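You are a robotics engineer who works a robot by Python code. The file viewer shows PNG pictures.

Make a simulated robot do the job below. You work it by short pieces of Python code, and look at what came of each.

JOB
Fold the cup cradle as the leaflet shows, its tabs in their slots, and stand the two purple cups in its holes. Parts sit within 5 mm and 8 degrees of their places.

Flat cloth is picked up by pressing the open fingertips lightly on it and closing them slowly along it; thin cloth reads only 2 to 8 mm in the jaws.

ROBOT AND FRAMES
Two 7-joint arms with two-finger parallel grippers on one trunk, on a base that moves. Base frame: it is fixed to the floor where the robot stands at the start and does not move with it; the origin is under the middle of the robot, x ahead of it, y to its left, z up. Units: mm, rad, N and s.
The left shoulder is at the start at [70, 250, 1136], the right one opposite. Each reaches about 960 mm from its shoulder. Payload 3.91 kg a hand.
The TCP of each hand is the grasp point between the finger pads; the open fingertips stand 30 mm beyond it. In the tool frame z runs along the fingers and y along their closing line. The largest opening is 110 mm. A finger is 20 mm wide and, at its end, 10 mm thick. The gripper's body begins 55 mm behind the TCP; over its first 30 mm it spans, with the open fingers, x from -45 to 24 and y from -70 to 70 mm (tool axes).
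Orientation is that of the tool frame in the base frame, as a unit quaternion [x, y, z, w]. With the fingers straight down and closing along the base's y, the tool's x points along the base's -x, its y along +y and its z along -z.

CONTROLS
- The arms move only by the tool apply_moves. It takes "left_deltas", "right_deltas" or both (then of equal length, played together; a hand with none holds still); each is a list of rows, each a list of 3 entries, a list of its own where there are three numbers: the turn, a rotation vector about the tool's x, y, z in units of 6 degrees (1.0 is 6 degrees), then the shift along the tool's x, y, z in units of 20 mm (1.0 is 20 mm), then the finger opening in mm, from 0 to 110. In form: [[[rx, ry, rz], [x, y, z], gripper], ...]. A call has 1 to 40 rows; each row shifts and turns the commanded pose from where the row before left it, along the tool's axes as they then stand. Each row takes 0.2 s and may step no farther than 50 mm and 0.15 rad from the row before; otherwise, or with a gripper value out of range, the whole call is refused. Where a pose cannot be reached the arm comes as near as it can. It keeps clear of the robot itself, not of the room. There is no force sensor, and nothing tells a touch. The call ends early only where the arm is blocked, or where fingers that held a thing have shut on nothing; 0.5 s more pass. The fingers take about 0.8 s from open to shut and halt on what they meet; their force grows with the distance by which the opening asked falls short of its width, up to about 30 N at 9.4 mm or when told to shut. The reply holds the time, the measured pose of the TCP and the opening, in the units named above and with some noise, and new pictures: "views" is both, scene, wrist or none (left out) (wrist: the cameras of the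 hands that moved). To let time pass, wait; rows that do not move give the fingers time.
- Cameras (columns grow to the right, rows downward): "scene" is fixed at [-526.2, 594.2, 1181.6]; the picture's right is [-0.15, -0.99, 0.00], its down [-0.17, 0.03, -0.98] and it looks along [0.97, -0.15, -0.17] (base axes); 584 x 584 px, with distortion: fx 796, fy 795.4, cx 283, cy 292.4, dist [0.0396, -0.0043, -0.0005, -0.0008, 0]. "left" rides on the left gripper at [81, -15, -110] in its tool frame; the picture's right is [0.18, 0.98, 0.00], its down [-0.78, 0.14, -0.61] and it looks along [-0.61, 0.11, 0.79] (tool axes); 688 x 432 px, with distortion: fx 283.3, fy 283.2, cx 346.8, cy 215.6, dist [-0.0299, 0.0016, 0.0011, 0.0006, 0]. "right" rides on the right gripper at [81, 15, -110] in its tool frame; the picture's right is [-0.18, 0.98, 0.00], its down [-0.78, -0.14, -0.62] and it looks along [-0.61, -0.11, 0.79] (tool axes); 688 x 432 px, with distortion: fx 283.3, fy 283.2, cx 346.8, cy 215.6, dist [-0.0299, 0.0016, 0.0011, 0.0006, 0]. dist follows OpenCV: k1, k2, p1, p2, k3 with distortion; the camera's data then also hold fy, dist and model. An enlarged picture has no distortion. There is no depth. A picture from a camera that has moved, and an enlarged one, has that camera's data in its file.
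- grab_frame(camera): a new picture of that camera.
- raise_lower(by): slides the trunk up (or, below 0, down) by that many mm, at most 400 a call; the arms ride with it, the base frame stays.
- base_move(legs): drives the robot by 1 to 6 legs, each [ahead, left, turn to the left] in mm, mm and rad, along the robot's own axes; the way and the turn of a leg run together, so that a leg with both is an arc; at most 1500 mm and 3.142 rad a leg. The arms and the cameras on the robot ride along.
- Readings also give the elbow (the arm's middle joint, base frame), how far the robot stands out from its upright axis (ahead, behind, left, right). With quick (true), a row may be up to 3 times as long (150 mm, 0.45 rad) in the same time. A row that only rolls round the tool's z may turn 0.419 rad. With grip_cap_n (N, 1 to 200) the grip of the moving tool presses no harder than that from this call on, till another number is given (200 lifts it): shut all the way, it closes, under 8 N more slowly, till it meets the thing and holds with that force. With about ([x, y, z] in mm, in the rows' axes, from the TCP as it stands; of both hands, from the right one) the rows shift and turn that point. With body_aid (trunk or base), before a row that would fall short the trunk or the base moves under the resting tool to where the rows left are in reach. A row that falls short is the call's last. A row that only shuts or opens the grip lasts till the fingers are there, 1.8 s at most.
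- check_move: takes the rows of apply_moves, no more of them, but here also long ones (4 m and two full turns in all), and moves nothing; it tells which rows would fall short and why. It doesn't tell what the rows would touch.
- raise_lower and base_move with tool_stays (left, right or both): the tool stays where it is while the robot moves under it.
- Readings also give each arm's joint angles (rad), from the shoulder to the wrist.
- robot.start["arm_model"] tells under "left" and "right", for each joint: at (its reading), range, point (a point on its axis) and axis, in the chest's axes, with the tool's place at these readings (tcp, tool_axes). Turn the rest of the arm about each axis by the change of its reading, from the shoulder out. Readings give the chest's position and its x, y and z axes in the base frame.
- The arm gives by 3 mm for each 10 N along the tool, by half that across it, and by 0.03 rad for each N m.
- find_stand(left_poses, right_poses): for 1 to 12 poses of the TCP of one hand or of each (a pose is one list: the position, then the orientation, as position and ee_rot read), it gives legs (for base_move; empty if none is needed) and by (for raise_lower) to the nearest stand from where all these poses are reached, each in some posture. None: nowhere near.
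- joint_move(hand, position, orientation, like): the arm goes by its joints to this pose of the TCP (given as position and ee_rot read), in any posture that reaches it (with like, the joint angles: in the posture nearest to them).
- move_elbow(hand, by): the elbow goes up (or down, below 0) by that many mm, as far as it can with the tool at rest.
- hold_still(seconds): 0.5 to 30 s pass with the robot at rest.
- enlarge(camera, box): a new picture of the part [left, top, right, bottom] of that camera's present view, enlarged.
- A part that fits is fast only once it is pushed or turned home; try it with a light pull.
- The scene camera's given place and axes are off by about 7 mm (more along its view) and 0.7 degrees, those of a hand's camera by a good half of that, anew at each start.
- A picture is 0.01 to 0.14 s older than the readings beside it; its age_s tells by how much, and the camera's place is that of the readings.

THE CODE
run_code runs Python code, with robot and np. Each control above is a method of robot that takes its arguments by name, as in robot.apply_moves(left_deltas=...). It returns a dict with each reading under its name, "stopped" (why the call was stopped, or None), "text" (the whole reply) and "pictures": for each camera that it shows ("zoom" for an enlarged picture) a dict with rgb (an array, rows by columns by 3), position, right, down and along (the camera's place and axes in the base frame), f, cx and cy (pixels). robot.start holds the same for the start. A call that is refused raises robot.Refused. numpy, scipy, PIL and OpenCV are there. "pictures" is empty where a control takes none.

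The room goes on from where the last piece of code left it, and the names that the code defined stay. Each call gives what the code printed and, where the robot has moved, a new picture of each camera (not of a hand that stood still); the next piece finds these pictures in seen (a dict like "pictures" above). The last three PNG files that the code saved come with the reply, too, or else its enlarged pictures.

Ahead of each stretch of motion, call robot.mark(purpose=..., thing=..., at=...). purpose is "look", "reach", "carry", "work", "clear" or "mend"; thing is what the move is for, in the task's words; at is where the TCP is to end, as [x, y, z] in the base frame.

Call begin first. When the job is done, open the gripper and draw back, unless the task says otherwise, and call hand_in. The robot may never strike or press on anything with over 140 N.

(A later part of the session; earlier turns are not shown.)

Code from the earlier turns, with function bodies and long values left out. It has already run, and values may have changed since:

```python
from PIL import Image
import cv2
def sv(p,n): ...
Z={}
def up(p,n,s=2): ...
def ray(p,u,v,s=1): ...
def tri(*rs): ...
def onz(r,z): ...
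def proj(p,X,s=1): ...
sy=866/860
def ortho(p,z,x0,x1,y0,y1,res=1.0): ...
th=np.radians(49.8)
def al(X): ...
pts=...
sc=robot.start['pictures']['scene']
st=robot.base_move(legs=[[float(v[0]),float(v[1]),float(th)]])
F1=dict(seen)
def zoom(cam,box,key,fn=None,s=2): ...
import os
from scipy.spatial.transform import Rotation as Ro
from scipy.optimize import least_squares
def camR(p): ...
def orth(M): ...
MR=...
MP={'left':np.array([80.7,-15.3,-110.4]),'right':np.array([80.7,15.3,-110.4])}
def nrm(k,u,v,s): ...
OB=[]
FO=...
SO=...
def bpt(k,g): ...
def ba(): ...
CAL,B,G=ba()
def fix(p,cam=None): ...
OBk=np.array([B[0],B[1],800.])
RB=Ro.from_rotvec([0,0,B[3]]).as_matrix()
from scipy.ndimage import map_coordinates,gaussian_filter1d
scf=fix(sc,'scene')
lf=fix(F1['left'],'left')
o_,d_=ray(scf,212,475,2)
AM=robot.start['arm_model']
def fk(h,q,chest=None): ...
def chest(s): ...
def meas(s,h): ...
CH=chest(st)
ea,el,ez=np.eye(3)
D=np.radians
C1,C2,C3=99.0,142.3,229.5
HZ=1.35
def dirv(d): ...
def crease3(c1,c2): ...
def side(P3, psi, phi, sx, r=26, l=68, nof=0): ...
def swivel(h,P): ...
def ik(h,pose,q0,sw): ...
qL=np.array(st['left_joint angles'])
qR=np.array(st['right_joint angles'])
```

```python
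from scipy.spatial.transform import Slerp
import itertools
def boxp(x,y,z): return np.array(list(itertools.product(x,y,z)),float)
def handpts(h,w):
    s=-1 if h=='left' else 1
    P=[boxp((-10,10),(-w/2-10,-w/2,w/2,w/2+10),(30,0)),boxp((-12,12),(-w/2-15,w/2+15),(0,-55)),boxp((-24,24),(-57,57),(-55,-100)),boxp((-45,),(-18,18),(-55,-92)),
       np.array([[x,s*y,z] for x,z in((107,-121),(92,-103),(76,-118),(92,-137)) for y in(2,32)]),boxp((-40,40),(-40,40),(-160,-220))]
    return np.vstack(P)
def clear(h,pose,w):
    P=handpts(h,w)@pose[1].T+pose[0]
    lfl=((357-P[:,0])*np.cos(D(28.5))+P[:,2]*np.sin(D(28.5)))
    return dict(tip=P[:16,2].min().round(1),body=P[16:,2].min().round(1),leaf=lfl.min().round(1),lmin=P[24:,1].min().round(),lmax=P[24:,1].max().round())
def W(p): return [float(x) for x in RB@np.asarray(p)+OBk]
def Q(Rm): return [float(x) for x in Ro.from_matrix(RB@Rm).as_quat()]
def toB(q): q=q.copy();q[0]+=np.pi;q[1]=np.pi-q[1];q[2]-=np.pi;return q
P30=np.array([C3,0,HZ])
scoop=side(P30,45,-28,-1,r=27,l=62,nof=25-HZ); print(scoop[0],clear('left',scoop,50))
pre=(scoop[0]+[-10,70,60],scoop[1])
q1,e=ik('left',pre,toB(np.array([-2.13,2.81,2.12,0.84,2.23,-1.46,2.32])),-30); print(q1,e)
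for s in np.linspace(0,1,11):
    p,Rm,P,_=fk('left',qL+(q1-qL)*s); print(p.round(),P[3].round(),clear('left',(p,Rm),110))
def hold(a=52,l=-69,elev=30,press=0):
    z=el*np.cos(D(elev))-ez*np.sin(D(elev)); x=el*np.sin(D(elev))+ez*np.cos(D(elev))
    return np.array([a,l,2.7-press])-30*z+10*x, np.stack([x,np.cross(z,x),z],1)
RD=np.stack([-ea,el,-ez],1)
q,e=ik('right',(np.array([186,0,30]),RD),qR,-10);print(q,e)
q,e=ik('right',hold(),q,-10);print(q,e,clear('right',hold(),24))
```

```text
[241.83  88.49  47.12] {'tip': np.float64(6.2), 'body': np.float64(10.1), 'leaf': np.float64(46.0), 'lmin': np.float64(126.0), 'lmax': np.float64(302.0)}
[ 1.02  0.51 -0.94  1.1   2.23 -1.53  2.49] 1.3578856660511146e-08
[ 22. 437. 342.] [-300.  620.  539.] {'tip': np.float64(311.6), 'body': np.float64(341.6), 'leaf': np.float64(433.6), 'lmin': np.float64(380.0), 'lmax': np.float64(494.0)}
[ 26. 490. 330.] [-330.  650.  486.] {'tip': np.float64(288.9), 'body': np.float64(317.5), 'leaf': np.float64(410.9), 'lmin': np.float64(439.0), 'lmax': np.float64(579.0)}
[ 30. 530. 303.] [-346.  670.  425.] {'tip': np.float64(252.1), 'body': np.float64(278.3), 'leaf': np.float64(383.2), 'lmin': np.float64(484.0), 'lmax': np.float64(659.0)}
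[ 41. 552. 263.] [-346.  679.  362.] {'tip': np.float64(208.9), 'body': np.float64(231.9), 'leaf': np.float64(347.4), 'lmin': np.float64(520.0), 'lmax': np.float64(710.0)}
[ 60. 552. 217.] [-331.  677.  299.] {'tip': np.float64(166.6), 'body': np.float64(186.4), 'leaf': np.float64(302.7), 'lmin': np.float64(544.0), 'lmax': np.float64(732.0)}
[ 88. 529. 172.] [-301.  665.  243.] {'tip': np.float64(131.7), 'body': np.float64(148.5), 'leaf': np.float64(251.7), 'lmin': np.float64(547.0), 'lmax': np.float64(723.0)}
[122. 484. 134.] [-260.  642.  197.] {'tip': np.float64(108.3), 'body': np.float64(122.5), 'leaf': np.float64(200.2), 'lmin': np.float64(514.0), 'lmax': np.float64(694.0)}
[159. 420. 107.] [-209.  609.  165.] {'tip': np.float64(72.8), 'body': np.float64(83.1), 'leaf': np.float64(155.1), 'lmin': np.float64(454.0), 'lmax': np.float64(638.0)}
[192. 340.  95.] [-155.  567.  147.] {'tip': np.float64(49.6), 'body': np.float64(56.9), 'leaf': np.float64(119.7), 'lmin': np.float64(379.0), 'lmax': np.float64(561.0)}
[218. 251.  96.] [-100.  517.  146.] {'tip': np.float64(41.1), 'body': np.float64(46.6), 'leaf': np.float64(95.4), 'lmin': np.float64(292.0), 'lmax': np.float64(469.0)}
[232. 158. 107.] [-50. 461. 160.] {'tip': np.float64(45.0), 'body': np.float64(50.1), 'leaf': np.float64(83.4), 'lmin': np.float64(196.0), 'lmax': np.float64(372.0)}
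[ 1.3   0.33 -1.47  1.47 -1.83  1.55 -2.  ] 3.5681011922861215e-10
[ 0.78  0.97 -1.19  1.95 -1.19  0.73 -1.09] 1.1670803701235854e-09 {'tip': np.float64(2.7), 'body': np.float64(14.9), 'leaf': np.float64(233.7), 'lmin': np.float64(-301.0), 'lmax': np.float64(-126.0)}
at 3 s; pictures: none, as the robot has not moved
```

```python
def clear(h,pose,w):
    P=handpts(h,w)@pose[1].T+pose[0]
    lfl=((357-P[:,0])*np.cos(D(28.5))+P[:,2]*np.sin(D(28.5)))
    return 'tip %.1f body %.1f leaf %.0f l %.0f..%.0f'%(P[:16,2].min(),P[16:,2].min(),lfl.min(),P[24:,1].min(),P[24:,1].max())
for pp in([200,200,180],[170,250,200]):
  pre=(np.array(pp,float),scoop[1])
  q1,e=ik('left',pre,q1,-25); print(q1,e)
  p0=fk('left',qL)[0];u=(pre[0]-p0)/np.linalg.norm(pre[0]-p0)
  for s in np.linspace(0,1,9):
    p,Rm,P,_=fk('left',qL+(q1-qL)*s); print(p.round(),P[3].round(),clear('left',(p,Rm),110),np.linalg.norm(np.cross(p-p0,u)).round())
```

```text
[ 1.09  0.68 -0.97  1.3   2.35 -1.51  2.6 ] 1.2108387181797298e-10
[ 22. 437. 342.] [-300.  620.  539.] tip 311.6 body 341.6 leaf 434 l 380..494 0.0
[ 21. 492. 328.] [-336.  653.  480.] tip 284.5 body 312.7 leaf 411 l 442..589 46.0
[ 25. 525. 296.] [-351.  673.  411.] tip 243.9 body 268.9 leaf 381 l 483..667 91.0
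[ 41. 532. 254.] [-343.  680.  340.] tip 203.0 body 224.2 leaf 339 l 514..704 129.0
[ 69. 510. 213.] [-313.  673.  275.] tip 172.7 body 190.0 leaf 288 l 523..703 151.0
[107. 460. 181.] [-264.  652.  224.] tip 155.5 body 169.4 leaf 237 l 492..670 150.0
[146. 387. 165.] [-203.  619.  192.] tip 125.6 body 134.9 leaf 193 l 424..606 122.0
[180. 298. 166.] [-136.  574.  183.] tip 113.8 body 120.0 leaf 164 l 338..516 70.0
[200. 200. 180.] [-72. 519. 196.] tip 117.8 body 123.0 leaf 146 l 237..413 0.0
[ 1.04  0.8  -0.9   1.4   2.38 -1.56  2.63] 1.8274131106585832e-09
[ 22. 437. 342.] [-300.  620.  539.] tip 311.6 body 341.6 leaf 434 l 380..494 0.0
[ 18. 486. 330.] [-335.  650.  485.] tip 287.8 body 316.2 leaf 415 l 436..580 41.0
[ 18. 517. 304.] [-351.  671.  422.] tip 253.0 body 278.6 leaf 390 l 472..653 81.0
[ 29. 524. 269.] [-347.  679.  357.] tip 218.4 body 240.5 leaf 356 l 501..692 113.0
[ 51. 508. 234.] [-324.  677.  296.] tip 193.1 body 211.7 leaf 314 l 515..697 131.0
[ 82. 469. 206.] [-283.  662.  246.] tip 179.0 body 194.3 leaf 270 l 499..674 130.0
[117. 410. 190.] [-228.  637.  211.] tip 150.2 body 160.7 leaf 232 l 445..626 106.0
[148. 335. 189.] [-167.  601.  195.] tip 136.7 body 143.6 leaf 203 l 373..552 62.0
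[170. 250. 200.] [-105.  556.  199.] tip 137.8 body 143.0 leaf 182 l 287..463 0.0
at 3 s; pictures: none, as the robot has not moved
```

```python
pre=(np.array([200,200,180.]),scoop[1]); q1,e=ik('left',pre,q1,-25)
robot.mark(purpose='reach',thing='cup cradle',at=W(pre[0]))
st0=st
st=robot.joint_move(hand='left',position=W(pre[0]),orientation=Q(pre[1]),like=[float(x) for x in q1]); print(st['text'])
def campose(p,h):
    Rt=camR(p)@MR[h].T; return RB.T@(np.array(p['position'])-Rt@MP[h]-OBk), RB.T@Rt
def avg(ps): return np.mean([p[0] for p in ps],0), orth(np.sum([p[1] for p in ps],0))
CMD={'left':pre,'right':avg([meas(st0,'right'),meas(st,'right'),campose(F1['right'],'right')])}
GW={'left':110,'right':110}
def rep(s):
    if s['stopped']: print('STOPPED',s['stopped'])
    for h in('left','right'):
        p,Rm=meas(s,h); print(h,'pos',p.round(1),'err',(p-CMD[h][0]).round(1),'rot err',np.degrees(Ro.from_matrix(Rm@CMD[h][1].T).as_rotvec()).round(2),'w',s[h+'_grip_width'],'q',np.array(s[h+'_joint angles']),'elbow',(RB.T@(np.array(s[h+'_elbow'])-OBk)).round())
    print('t',s['t'],'chest',chest(s)[1].round(1))
rep(st)
def line(p0,p1,n,w0,w1=None,ease=True):
    w1=w0 if w1 is None else w1; rv=Ro.from_matrix(p0[1].T@p1[1]).as_rotvec(); out=[]
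    for i in range(1,n+1):
        s=i/n; s=(.5*s+.5*(3*s*s-2*s**3)) if ease else s
        out.append((p0[0]+(p1[0]-p0[0])*s,p0[1]@Ro.from_rotvec(rv*s).as_matrix(),w0+(w1-w0)*i/n))
    return out
def rows(h,path):
    p,Rm=CMD[h][:2];out=[]
    for q,Rq,w in path:
        out.append([[float(x) for x in Ro.from_matrix(Rm.T@Rq).as_rotvec()/D(6)],[float(x) for x in Rm.T@(q-p)/20],float(w)]);p,Rm=q,Rq
    return out
def go(left=None,right=None,**kw):
    global st
    a={}
    if left: a['left_deltas']=rows('left',left)
    if right: a['right_deltas']=rows('right',right)
    st=robot.apply_moves(**a,**kw)
    for h,pa in(('left',left),('right',right)):
        if pa: CMD[h]=pa[-1][:2];GW[h]=pa[-1][2]
    rep(st); return st
if not st['stopped'] and np.linalg.norm(meas(st,'left')[0]-pre[0])<4:
    pl=(scoop[0]+[0,55,8],scoop[1]); pr=(np.array([185.8,0,62]),RD)
    robot.mark(purpose='reach',thing='cup cradle',at=W(pr[0]))
    go(line(CMD['left'],pl,8,110,50),line(CMD['right'],pr,8,110,50))
```

```text
t: 8.0
left_position: [688.1, 319.3, 980.1]
left_ee_rot: [0.812, -0.09, 0.333, 0.471]
left_grip_width: 110.1
left_joint angles: [1.072, 0.679, -0.944, 1.325, 2.335, -1.517, 2.618]
left_elbow: [264.1, 318.2, 991.8]
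right_position: [856.1, 95.0, 1034.0]
right_ee_rot: [-0.421, 0.907, -0.001, -0.001]
right_grip_width: 110.0
right_joint angles: [1.45, 0.506, -1.175, 1.763, -1.616, 1.922, -1.915]
right_elbow: [1010.3, -218.9, 1097.3]
trunk travel left (down, up): [-571.0, 369.0]
robot x, y, heading: [409.5, -272.9, 0.87]
stands out: [758.0, 290.0, 575.0, 506.0]
chest position: [412.0, -266.4, 1135.0]
chest axes: [[0.6451, 0.7641, -0.0043], [-0.7641, 0.6451, -0.0006], [0.0024, 0.0037, 1.0]]
left pos [199.9 200.  180.1] err [-0.1 -0.   0.1] rot err [ 0.11 -0.18 -0.1 ] w 110.1 q [ 1.07  0.68 -0.94  1.32  2.33 -1.52  2.62] elbow [-76. 522. 192.]
right pos [138.  -73.4 234. ] err [-0.7 -0.1  0.1] rot err [ 0.01  0.   -0.01] w 110.0 q [ 1.45  0.51 -1.18  1.76 -1.62  1.92 -1.92] elbow [  -1. -394.  297.]
t 8.0 chest [-425.    30.5  335. ]
left pos [240.5 143.1  55.4] err [-1.3 -0.3  0.3] rot err [ 0.03 -0.23 -0.2 ] w 50.3 q [ 1.01  0.45 -1.    1.    2.23 -1.51  2.39] elbow [-46. 444. 148.]
right pos [185.1  -0.3  62.2] err [-0.7 -0.3  0.2] rot err [ 0.01 -0.26 -0.05] w 50.1 q [ 1.35  0.34 -1.46  1.52 -1.79  1.58 -1.98] elbow [  15. -333.  254.]
t 10.5 chest [-425.4   31.6  335.4]
at 11 s; pictures: scene, right, left
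```

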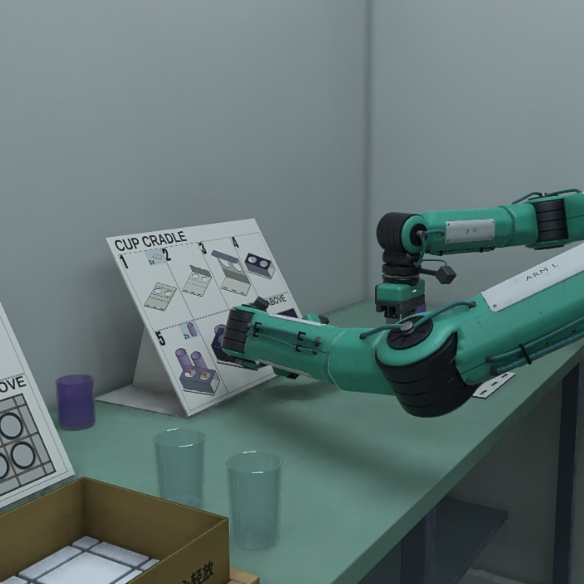

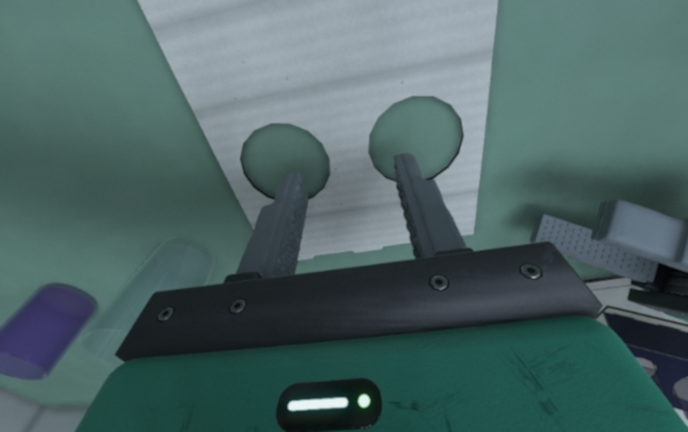

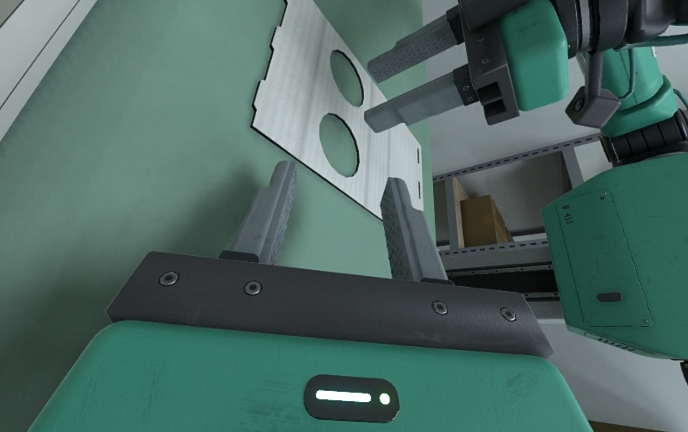

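```python
BW=84.1;TH=2.7;EE=270.1;TT=273.3
def model(c=(0,0,0),off=(0,0,0),tilt=0,faces=(-1,1),hn=0):
    # polylines; hn: hinge offset from mid-plane toward the inner face
    out=[];Rz=Ro.from_rotvec([0,0,D(off[2])]).as_matrix()
    def P(s,l,f):
        ang=tilt;p=np.array([0,0,HZ+hn]);s0=0
        for Ci,ci in zip((C1,C2,C3),c):
            if s>Ci: p=p+(Ci-s0)*dirv(ang);ang+=ci;s0=Ci
        X=p+(s-s0)*dirv(ang)+(f*TH/2-hn)*dirv(ang+90)+l*el
        return Rz@X+[off[0],off[1],0]
    e=1e-3
    for f in faces:
        for s0,s1 in((0,C1),(C1+e,C2),(C2+e,C3)): out.append([P(s0,BW,f),P(s1,BW,f),P(s1,-BW,f),P(s0,-BW,f),P(s0,BW,f)])
        fl=[(C3+e,BW),(EE,BW)]
        for cc in(58.1,0,-58.1):
            fl+=[(EE,cc+13),(TT,cc+11.1),(TT,cc-11.1),(EE,cc-13)]
            out.append([P(a,cc+l,f) for a,l in((9.4,13.9),(14.1,13.9),(14.1,-13.9),(9.4,-13.9),(9.4,13.9))])
        out.append([P(a,l,f) for a,l in fl+[(EE,-BW),(C3+e,-BW)]])
        for cc in(42,-42): out.append([P(185.8+29.4*np.cos(t),cc+29.4*np.sin(t),f) for t in np.linspace(0,2*np.pi,17)])
    return [np.array(x) for x in out]
def fingers(pose,w):
    out=[]
    for s in(-1,1):
        for y in(w/2,w/2+10): out.append(np.array([[-10,s*y,0],[-10,s*y,30],[10,s*y,30],[10,s*y,0]])@pose[1].T+pose[0])
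    return out
def over(p,lines,fn,s=2,cam=None,extra=()):
    q=fix(p,cam); im=cv2.resize(np.asarray(p['rgb']),None,fx=s,fy=s,interpolation=cv2.INTER_CUBIC)
    for ls,col in((lines,(255,40,40)),(extra,(255,255,0))):
      for ln in ls:
        X=np.vstack([np.linspace(ln[i],ln[i+1],6) for i in range(len(ln)-1)]); X=X[(X-q['position'])@q['along']>20]
        if len(X)>1: cv2.polylines(im,[np.clip(proj(q,X,s)*16,-1e6,1e6).astype(np.int32)],False,col,1,cv2.LINE_AA,4)
    Image.fromarray(im).save(fn)
F2=dict(seen)
zoom('right',[210,70,560,290],'r3','x.png');zoom('left',[180,0,530,220],'l3','x.png')
fg=fingers(meas(st,'left'),50)+fingers(meas(st,'right'),50)
over(Z['r3'],model(faces=(1,)),'a.png',extra=fg);over(Z['l3'],model(faces=(1,)),'b.png',extra=fg);os.remove('x.png')
```

```text
at 11 s; pictures: a.png, b.png
```

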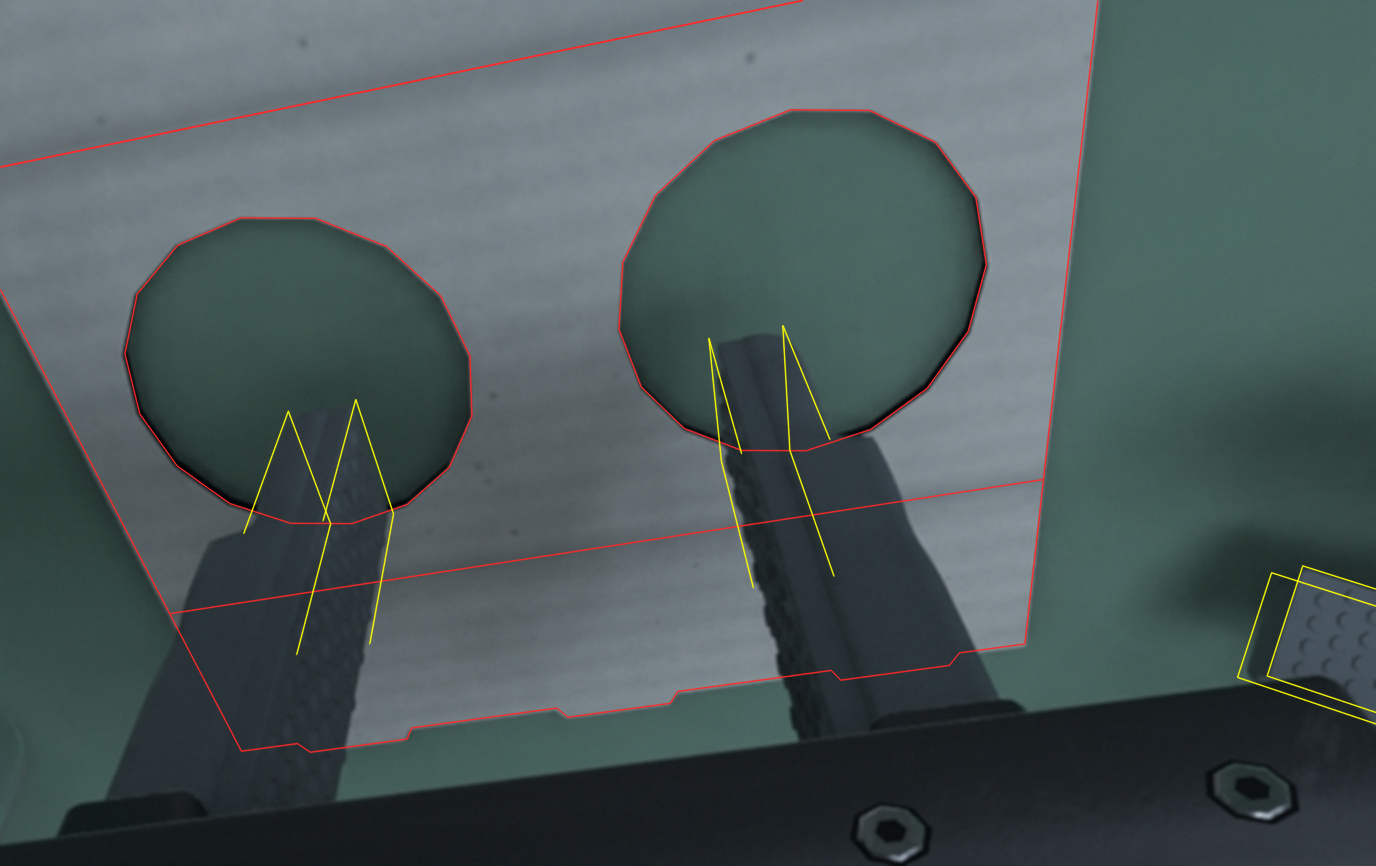

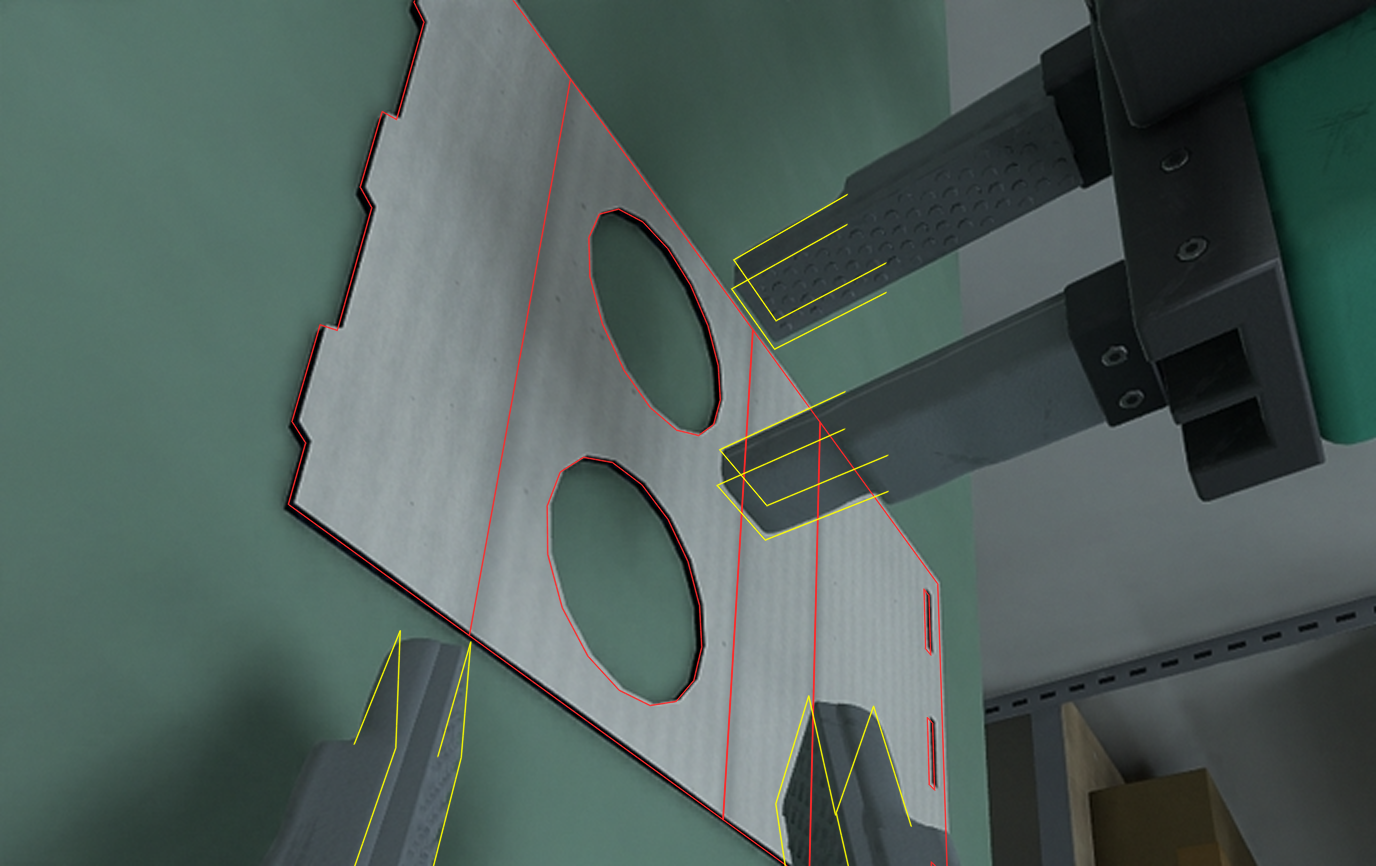

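```python
pg=(np.array([186.3,0,29.3]),Ro.from_rotvec([0,D(.25),0]).as_matrix()@RD)
robot.mark(purpose='reach',thing='cup cradle',at=W(pg[0]))
pa=line(CMD['right'],(pg[0]+[0,0,4],pg[1]),3,50,42)+[(pg[0]+[0,0,1.5],pg[1],42),(*pg,42),(*pg,42),(*pg,0)]
go(right=pa,grip_cap_n=14)
zoom('left',[180,0,530,220],'t','a.png')
```

```text
left pos [240.5 143.2  55.5] err [-1.4 -0.3  0.4] rot err [ 0.03 -0.23 -0.2 ] w 50.3 q [ 1.01  0.45 -1.    1.    2.23 -1.51  2.39] elbow [-46. 444. 148.]
right pos [185.3  -0.7  30.2] err [-1.  -0.7  0.9] rot err [-0.15 -0.31 -0.05] w 28.2 q [ 1.31  0.34 -1.49  1.49 -1.82  1.54 -1.99] elbow [  14. -331.  235.]
t 12.9 chest [-425.8   31.6  335.4]
at 13 s; pictures: scene, right, a.png
```

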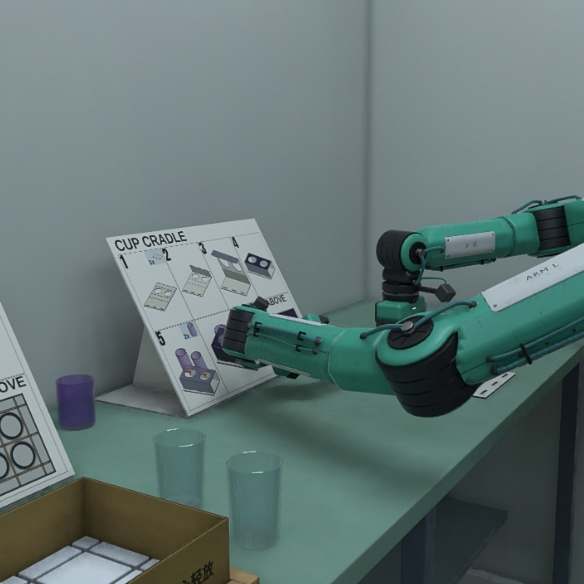

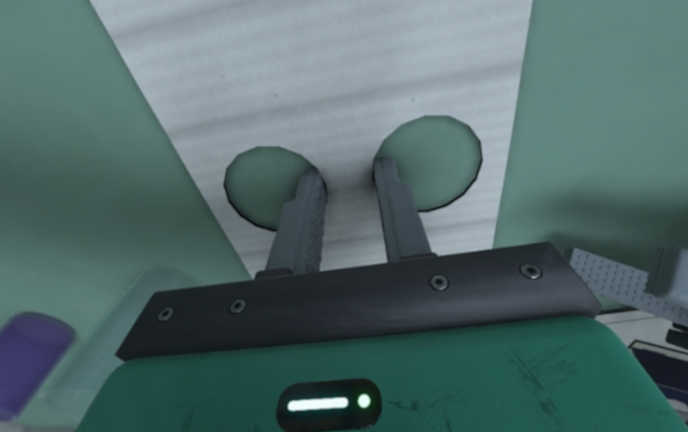

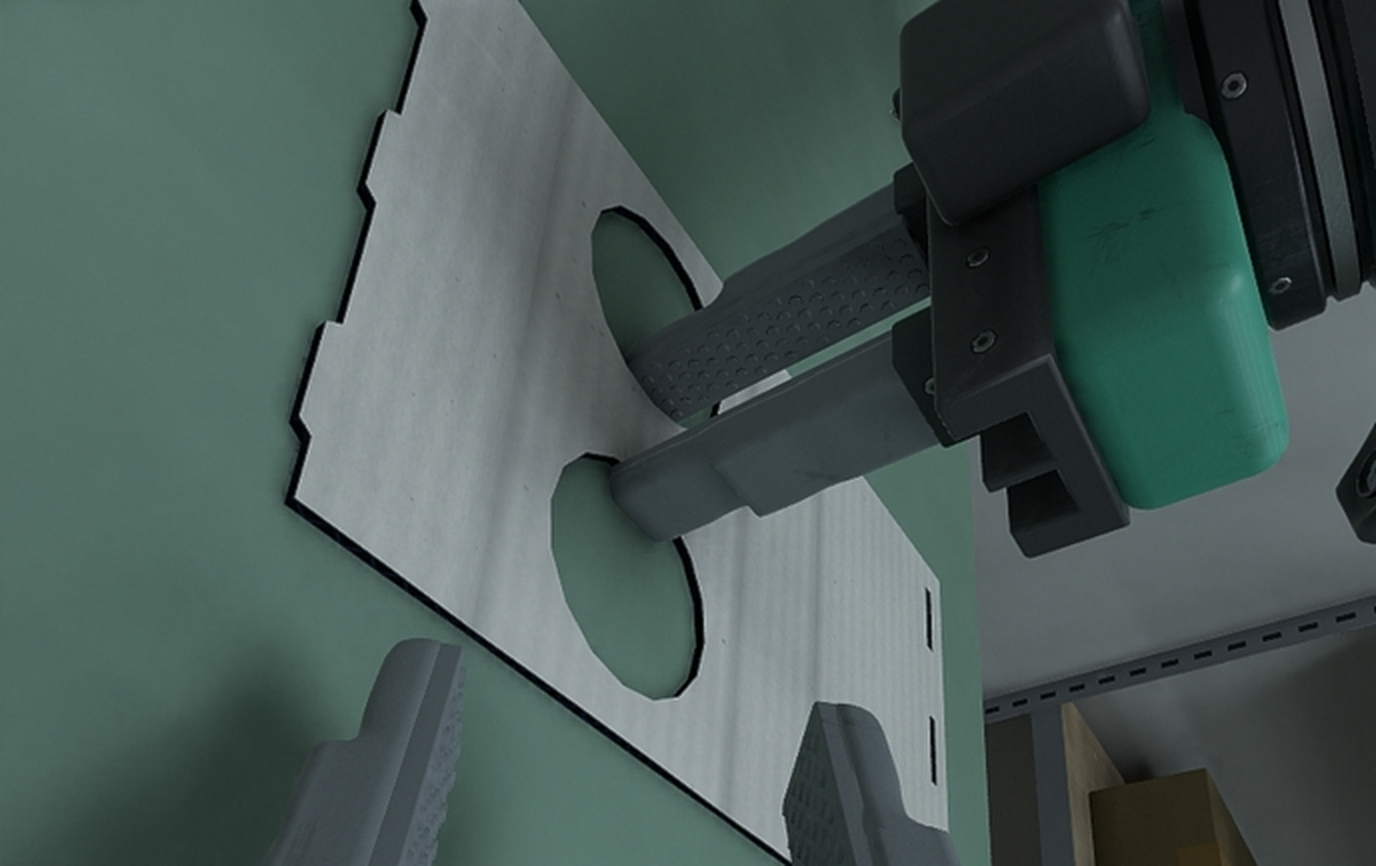

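```python
def rotl(pose,deg,c=np.zeros(3)):
    Rm=Ro.from_rotvec(-el*D(deg)).as_matrix(); return c+Rm@(pose[0]-c),Rm@pose[1]
pa=[(*rotl(pg,d),0) for d in (0.6,2,4,6,7.7,8.5)]
robot.mark(purpose='work',thing='cup cradle',at=W(pa[-1][0]))
go(right=pa)
zoom('left',[180,0,530,220],'t','a.png')
scoop=side(P30,45,-26,-1,r=25,l=62,nof=25-HZ);print(clear('left',scoop,50))
over(Z['t'],model(tilt=8.3,faces=(1,)),'a.png',extra=fingers(scoop,50))
```

```text
left pos [240.5 143.3  55.4] err [-1.3 -0.2  0.3] rot err [ 0.03 -0.23 -0.2 ] w 50.3 q [ 1.01  0.45 -1.    1.    2.23 -1.51  2.39] elbow [-46. 444. 148.]
right pos [179.6  -1.6  57.6] err [-0.3 -1.6  1.1] rot err [-0.04 -0.06 -0.16] w 27.8 q [ 1.35  0.38 -1.5   1.63 -1.92  1.52 -1.89] elbow [  14. -346.  252.]
t 14.5 chest [-425.5   31.5  335.4]
tip 4.6 body 6.5 leaf 49 l 128..304
at 15 s; pictures: scene, right, a.png
```

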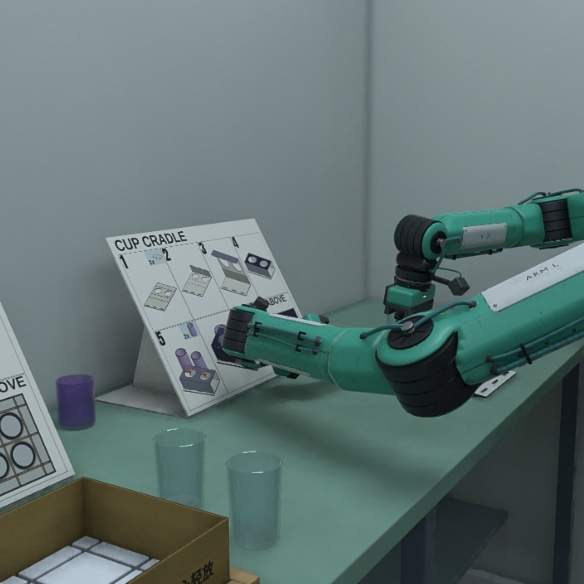

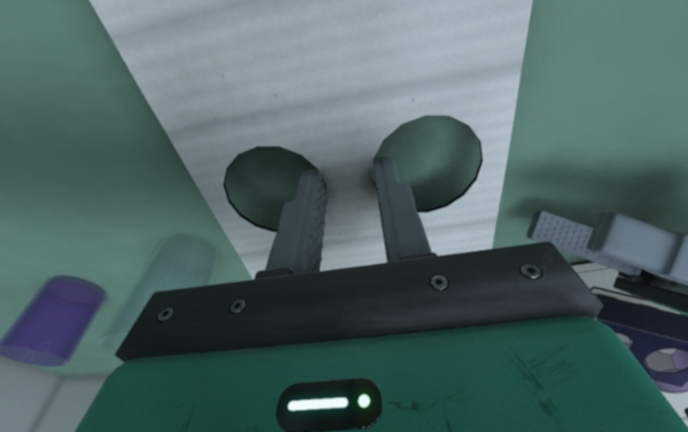

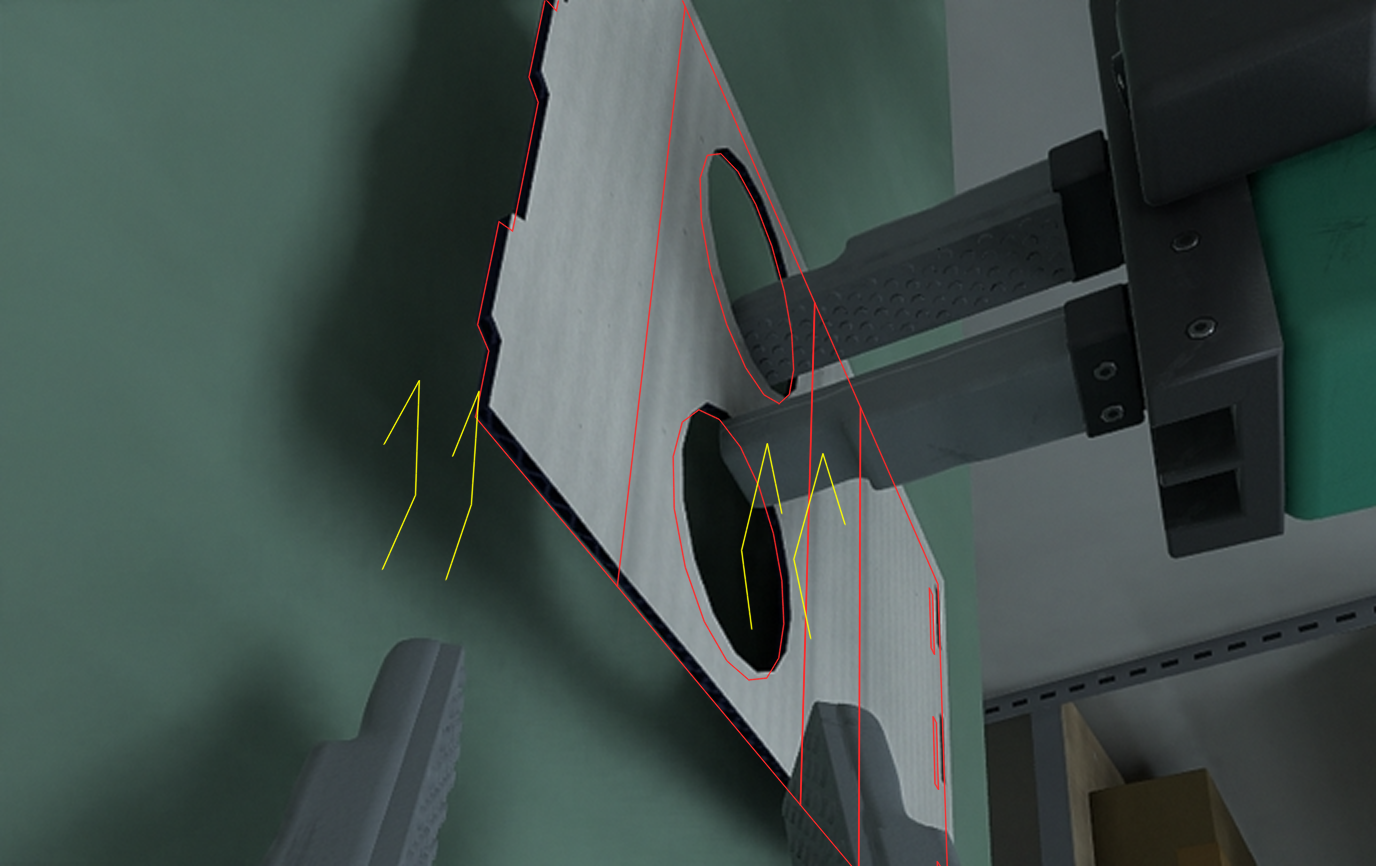

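```python
BL=np.array([1.0,0,0])  # left arm's small standing offset
def bl(p): return (p[0]+BL,p[1])
robot.mark(purpose='work',thing='cup cradle',at=W(scoop[0]))
mid=(scoop[0]+[1,27,1],scoop[1])
pl=line(CMD['left'],mid,3,50,ease=False)+line(mid,bl(scoop),3,50,ease=False)
pr=[(*CMD['right'],0)]*6+[(*rotl((pg[0]+[0,0,.3],pg[1]),d),0) for d in (8,7,5.7,4.4,3.1,1.8,.7,0)]
pl+=[pl[-1]]*8
go(pl,pr)
zoom('left',[180,0,530,220],'t','a.png')
over(Z['t'],model((0,0,45),faces=(1,)),'a.png')
```

```text
left pos [241.2  90.   44. ] err [ 0.5  1.1 -1.1] rot err [ 0.13  0.11 -0.05] w 50.5 q [ 0.99  0.38 -1.02  1.    2.22 -1.41  2.4 ] elbow [-39. 411. 139.]
right pos [185.8  -0.5  37.3] err [-0.5 -0.5  7.7] rot err [-0.1  -0.46 -0.05] w 28.1 q [ 1.32  0.34 -1.49  1.5  -1.81  1.54 -1.98] elbow [  14. -330.  242.]
t 17.6 chest [-425.3   31.2  335.8]
at 18 s; pictures: scene, right, left, a.png
```

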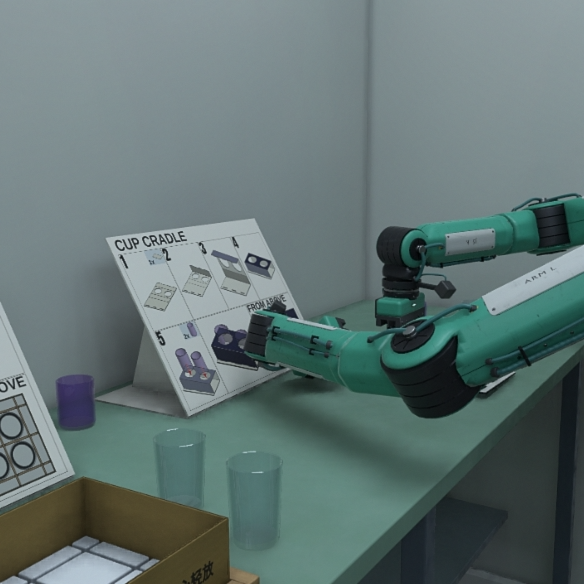

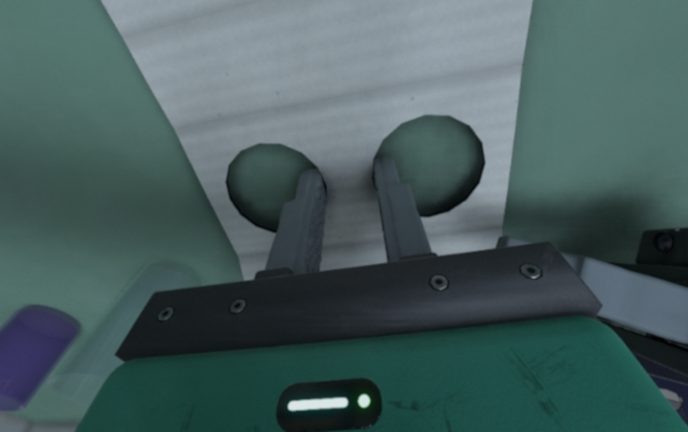

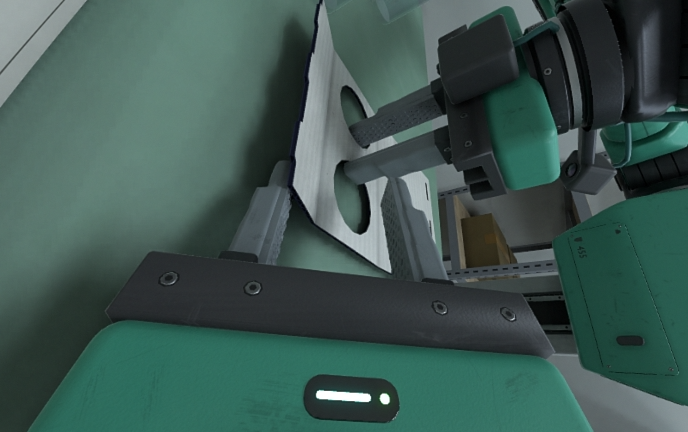

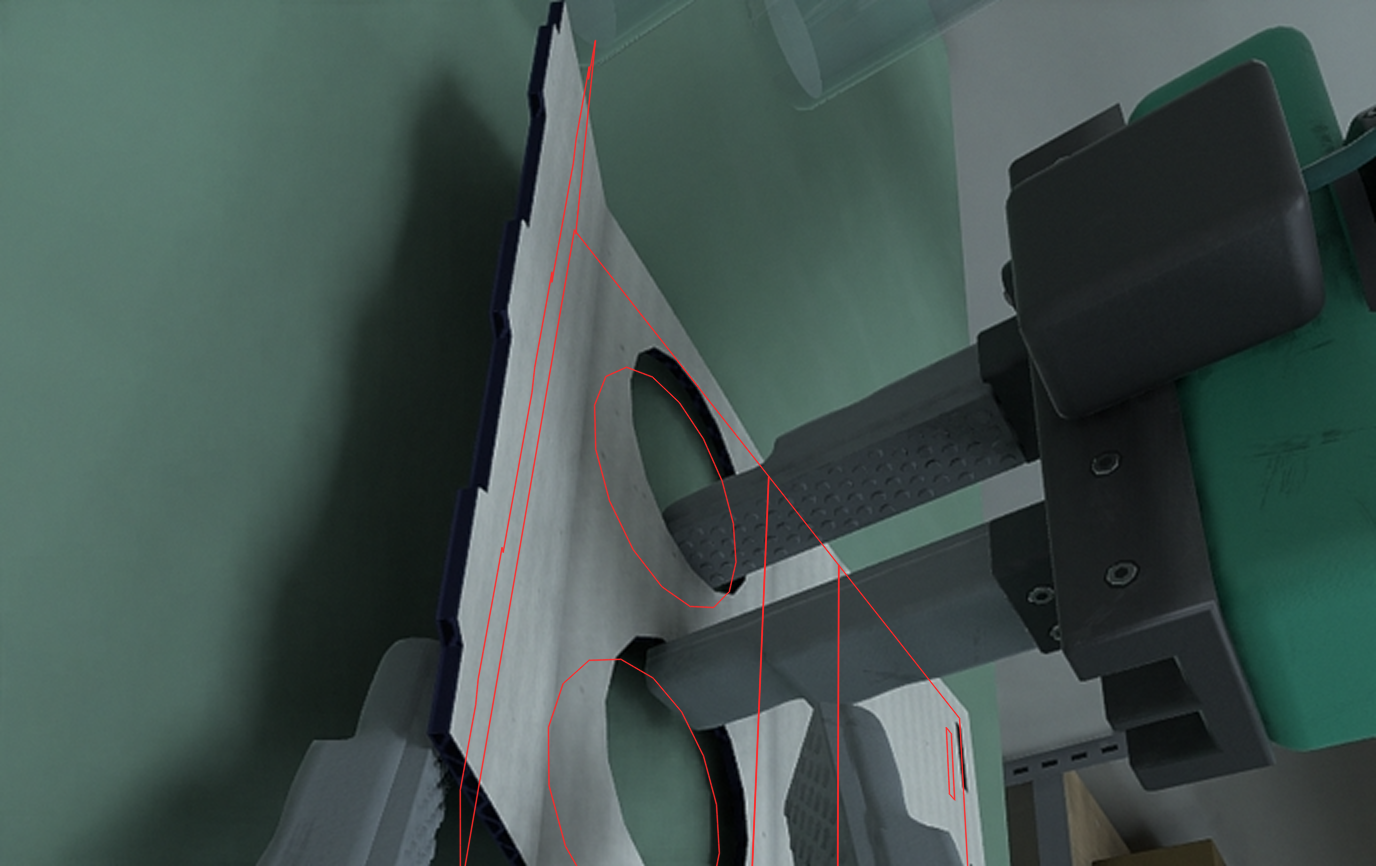

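```python
print(st['text'])
q=fix(Z['t']); lf=fix(seen['left'],'left')
def onl(r,l): o,d=r; return o+d*(l-o[1])/d[1]
for k,(u,v,l) in dict(cr3R=(607,205,-BW),tipR=(564,2,-BW),tipL=(451,735,BW),frontR=(968,710,-BW)).items(): print(k,onl(ray(q,u,v,2),l))
print('cr3L',onl(ray(lf,315,221),BW))
from scipy.spatial.distance import cdist
def hp(h,pose,w): return handpts(h,w)@pose[1].T+pose[0]
print(hp('left',meas(st,'left'),50)[:16]); print(hp('right',meas(st,'right'),28)[24:32])
zoom('scene',[440,340,540,440],'s','a.png')
```

```text
t: 17.6
left_position: [798.6, 279.5, 844.0]
left_ee_rot: [0.806, -0.08, 0.346, 0.474]
left_grip_width: 50.5
left_joint angles: [0.991, 0.38, -1.023, 0.998, 2.22, -1.414, 2.4]
left_elbow: [372.5, 273.6, 939.2]
right_position: [831.6, 178.6, 837.3]
right_ee_rot: [-0.419, 0.908, 0.0, 0.002]
right_grip_width: 28.1
right_joint angles: [1.318, 0.339, -1.491, 1.496, -1.815, 1.545, -1.984]
right_elbow: [971.3, -166.0, 1042.5]
left joints allow a turn about the tool's z of: [5.411, -0.698]
right joints allow a turn about the tool's z of: [5.236, -0.873]
trunk travel left (down, up): [-571.0, 369.0]
robot x, y, heading: [409.5, -272.9, 0.87]
stands out: [796.0, 290.0, 469.0, 435.0]
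chest position: [411.3, -266.2, 1135.8]
chest axes: [[0.645, 0.7642, -0.0043], [-0.7642, 0.645, -0.0006], [0.0023, 0.0036, 1.0]]
cr3R [229.91 -84.1   12.61]
tipR [265.6  -84.1   30.11]
tipL [267.24  84.1   39.57]
frontR [  3.44 -84.1    7.53]
cr3L [234.42  84.1   23.66]
[[250.24  67.53   3.53]
 [259.58  94.46  12.87]
 [243.18  67.52  10.61]
 [252.52  94.45  19.96]
 [207.89  67.47  46.03]
 [217.23  94.4   55.38]
 [200.83  67.46  53.12]
 [210.17  94.39  62.46]
 [262.96  58.72  16.19]
 [272.3   85.66  25.54]
 [255.9   58.71  23.28]
 [265.25  85.65  32.62]
 [220.62  58.66  58.7 ]
 [229.96  85.6   68.04]
 [213.56  58.65  65.78]
 [222.9   85.59  75.13]]
[[209.56 -57.44  92.48]
 [209.39 -57.36 137.48]
 [209.65  56.56  92.29]
 [209.49  56.64 137.29]
 [161.56 -57.4   92.31]
 [161.39 -57.32 137.31]
 [161.65  56.6   92.12]
 [161.49  56.68 137.12]]
at 18 s; pictures: a.png
```

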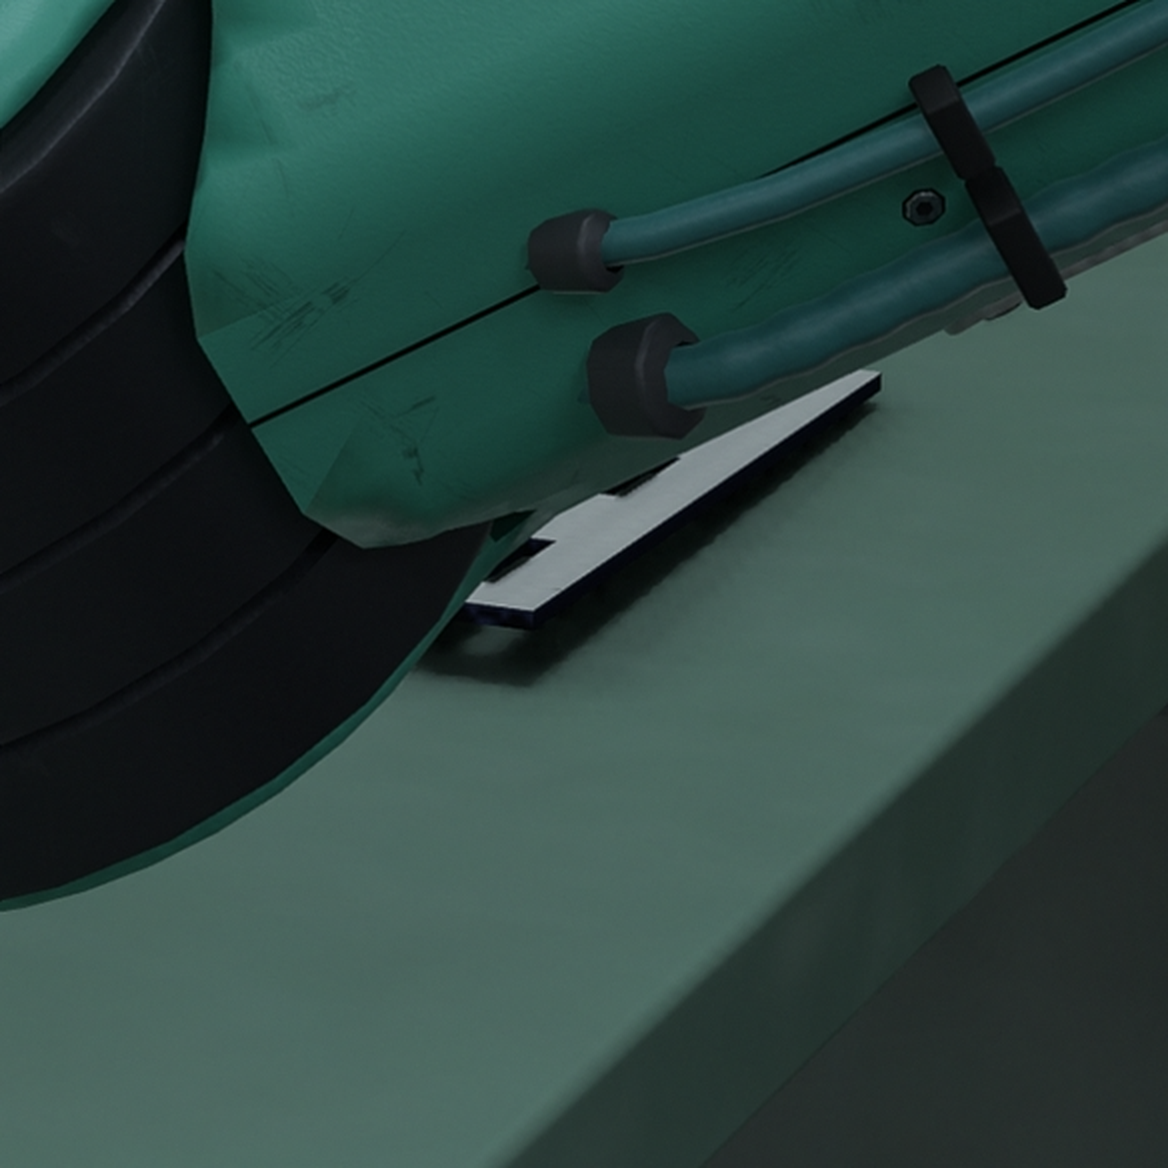

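```python
def push(psi,w,r=25,P3=P30): return (*bl(side(P3,psi,-26,-1,r=r,l=62,nof=w/2-HZ)),w)
pl=[push(45,w) for w in (46,40,34,29,26)]
for p in pl: print(clear('left',p,p[2]))
pl=[push(45+d,w,25+d/4) for w,d in ((46,1),(40,2),(34,3),(29,4),(26,5))]
for p in pl: print(clear('left',p,p[2]))
robot.mark(purpose='work',thing='cup cradle',at=W(pl[-1][0]))
go(pl,[(*CMD['right'],0)]*5)
zoom('left',[180,20,580,270],'t','a.png')
over(Z['t'],model((0,0,50),faces=(1,)),'a.png')
```

```text
tip 4.6 body 5.1 leaf 46 l 128..304
tip 4.6 body 3.0 leaf 43 l 128..304
tip 4.6 body 0.9 leaf 40 l 128..304
tip 4.6 body -0.9 leaf 38 l 128..304
tip 4.6 body -1.9 leaf 36 l 128..304
tip 5.2 body 6.2 leaf 48 l 128..304
tip 5.7 body 5.3 leaf 48 l 128..304
tip 6.2 body 4.5 leaf 47 l 128..304
tip 6.7 body 4.0 leaf 46 l 128..304
tip 7.3 body 4.3 leaf 46 l 128..304
left pos [247.1  90.4  39. ] err [ 0.2  1.4 -0. ] rot err [0.08 0.13 0.21] w 26.6 q [ 0.99  0.38 -1.02  0.99  2.19 -1.39  2.33] elbow [-40. 415. 140.]
right pos [184.8   0.1  34.9] err [-1.5  0.1  5.3] rot err [-0.06 -0.1   0.1 ] w 27.4 q [ 1.32  0.34 -1.49  1.5  -1.81  1.54 -1.99] elbow [  13. -330.  241.]
t 18.9 chest [-425.3   31.2  335.7]
at 19 s; pictures: scene, left, a.png
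```

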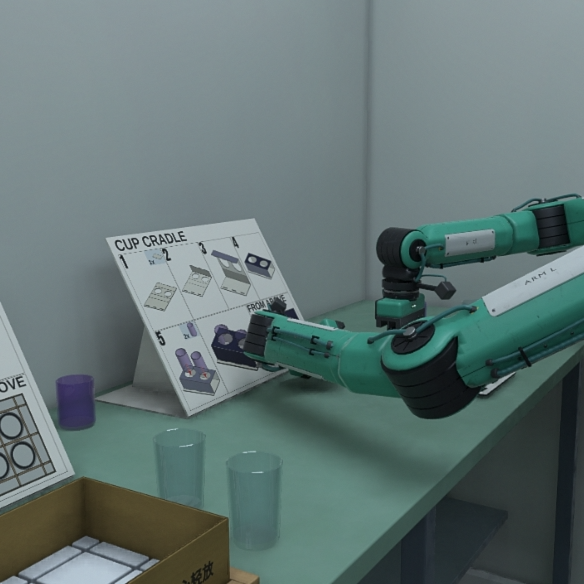

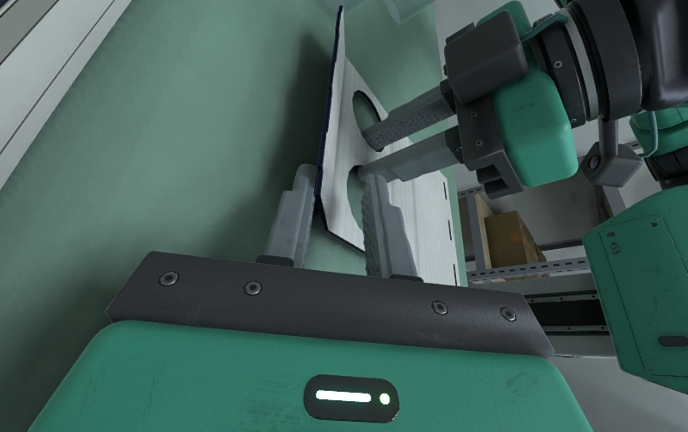

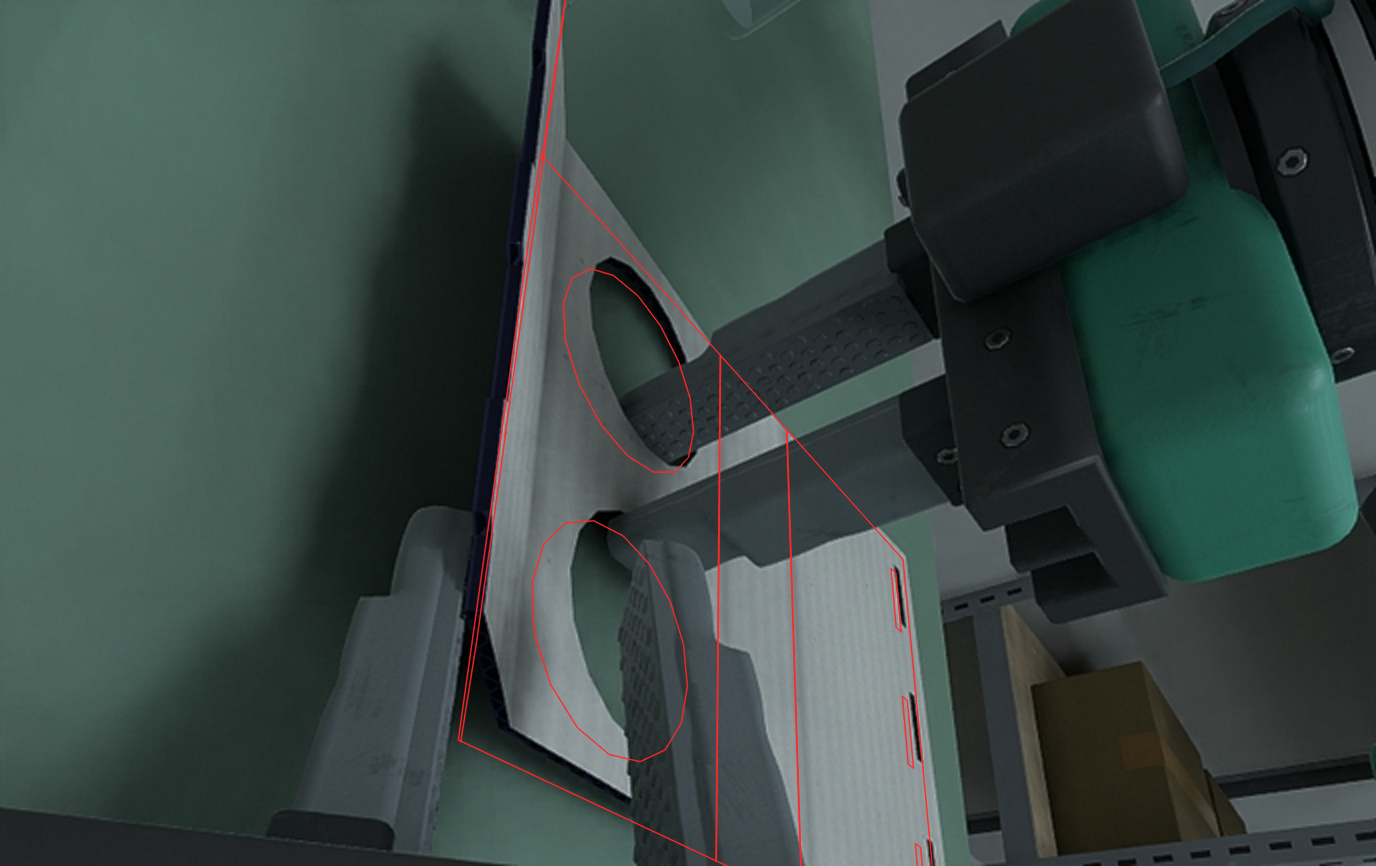

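```python
print(st['text'])
r=robot.grab_frame(camera='right'); p=r['pictures']['right']; print(campose(p,'right')[0], campose(seen['left'],'left')[0])
over(p,model((0,0,50),faces=(1,)),'a.png',cam='right')
print(robot.check_move(right_deltas=[[[0,0,0],[0,0,0.25],0]])['text'])
q=fix(Z['t'])
for k,(u,v,l) in dict(cr3R=(567,141,-BW),tipL=(484,610,BW),cr3L=(511,725,BW),frontR=(905,553,-BW)).items(): print(k,onl(ray(q,u,v,2),l))
zoom('scene',[440,340,540,440],'s','b.png');over(Z['s'],model((0,0,50)),'b.png')
```

```text
t: 18.9
left_position: [802.1, 284.2, 839.0]
left_ee_rot: [0.811, -0.103, 0.367, 0.444]
left_grip_width: 26.6
left_joint angles: [0.99, 0.377, -1.016, 0.995, 2.189, -1.388, 2.33]
left_elbow: [369.0, 275.5, 939.9]
right_position: [830.5, 178.2, 834.9]
right_ee_rot: [-0.42, 0.907, -0.001, -0.001]
right_grip_width: 27.4
right_joint angles: [1.316, 0.337, -1.492, 1.496, -1.813, 1.545, -1.988]
right_elbow: [971.0, -166.7, 1041.4]
left joints allow a turn about the tool's z of: [5.411, -0.698]
right joints allow a turn about the tool's z of: [5.236, -0.873]
trunk travel left (down, up): [-571.0, 369.0]
robot x, y, heading: [409.5, -272.9, 0.87]
stands out: [795.0, 290.0, 468.0, 435.0]
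chest position: [411.3, -266.1, 1135.7]
chest axes: [[0.645, 0.7641, -0.0044], [-0.7641, 0.645, -0.0007], [0.0023, 0.0038, 1.0]]
[185.59   0.32  35.46] [245.16  88.75  39.81]
every row is in reach
cr3R [227.84 -84.1   10.62]
tipL [260.19  84.1   40.64]
cr3L [229.18  84.1   16.08]
frontR [  3.77 -84.1    5.38]
at 19 s; pictures: scene, a.png, b.png
```

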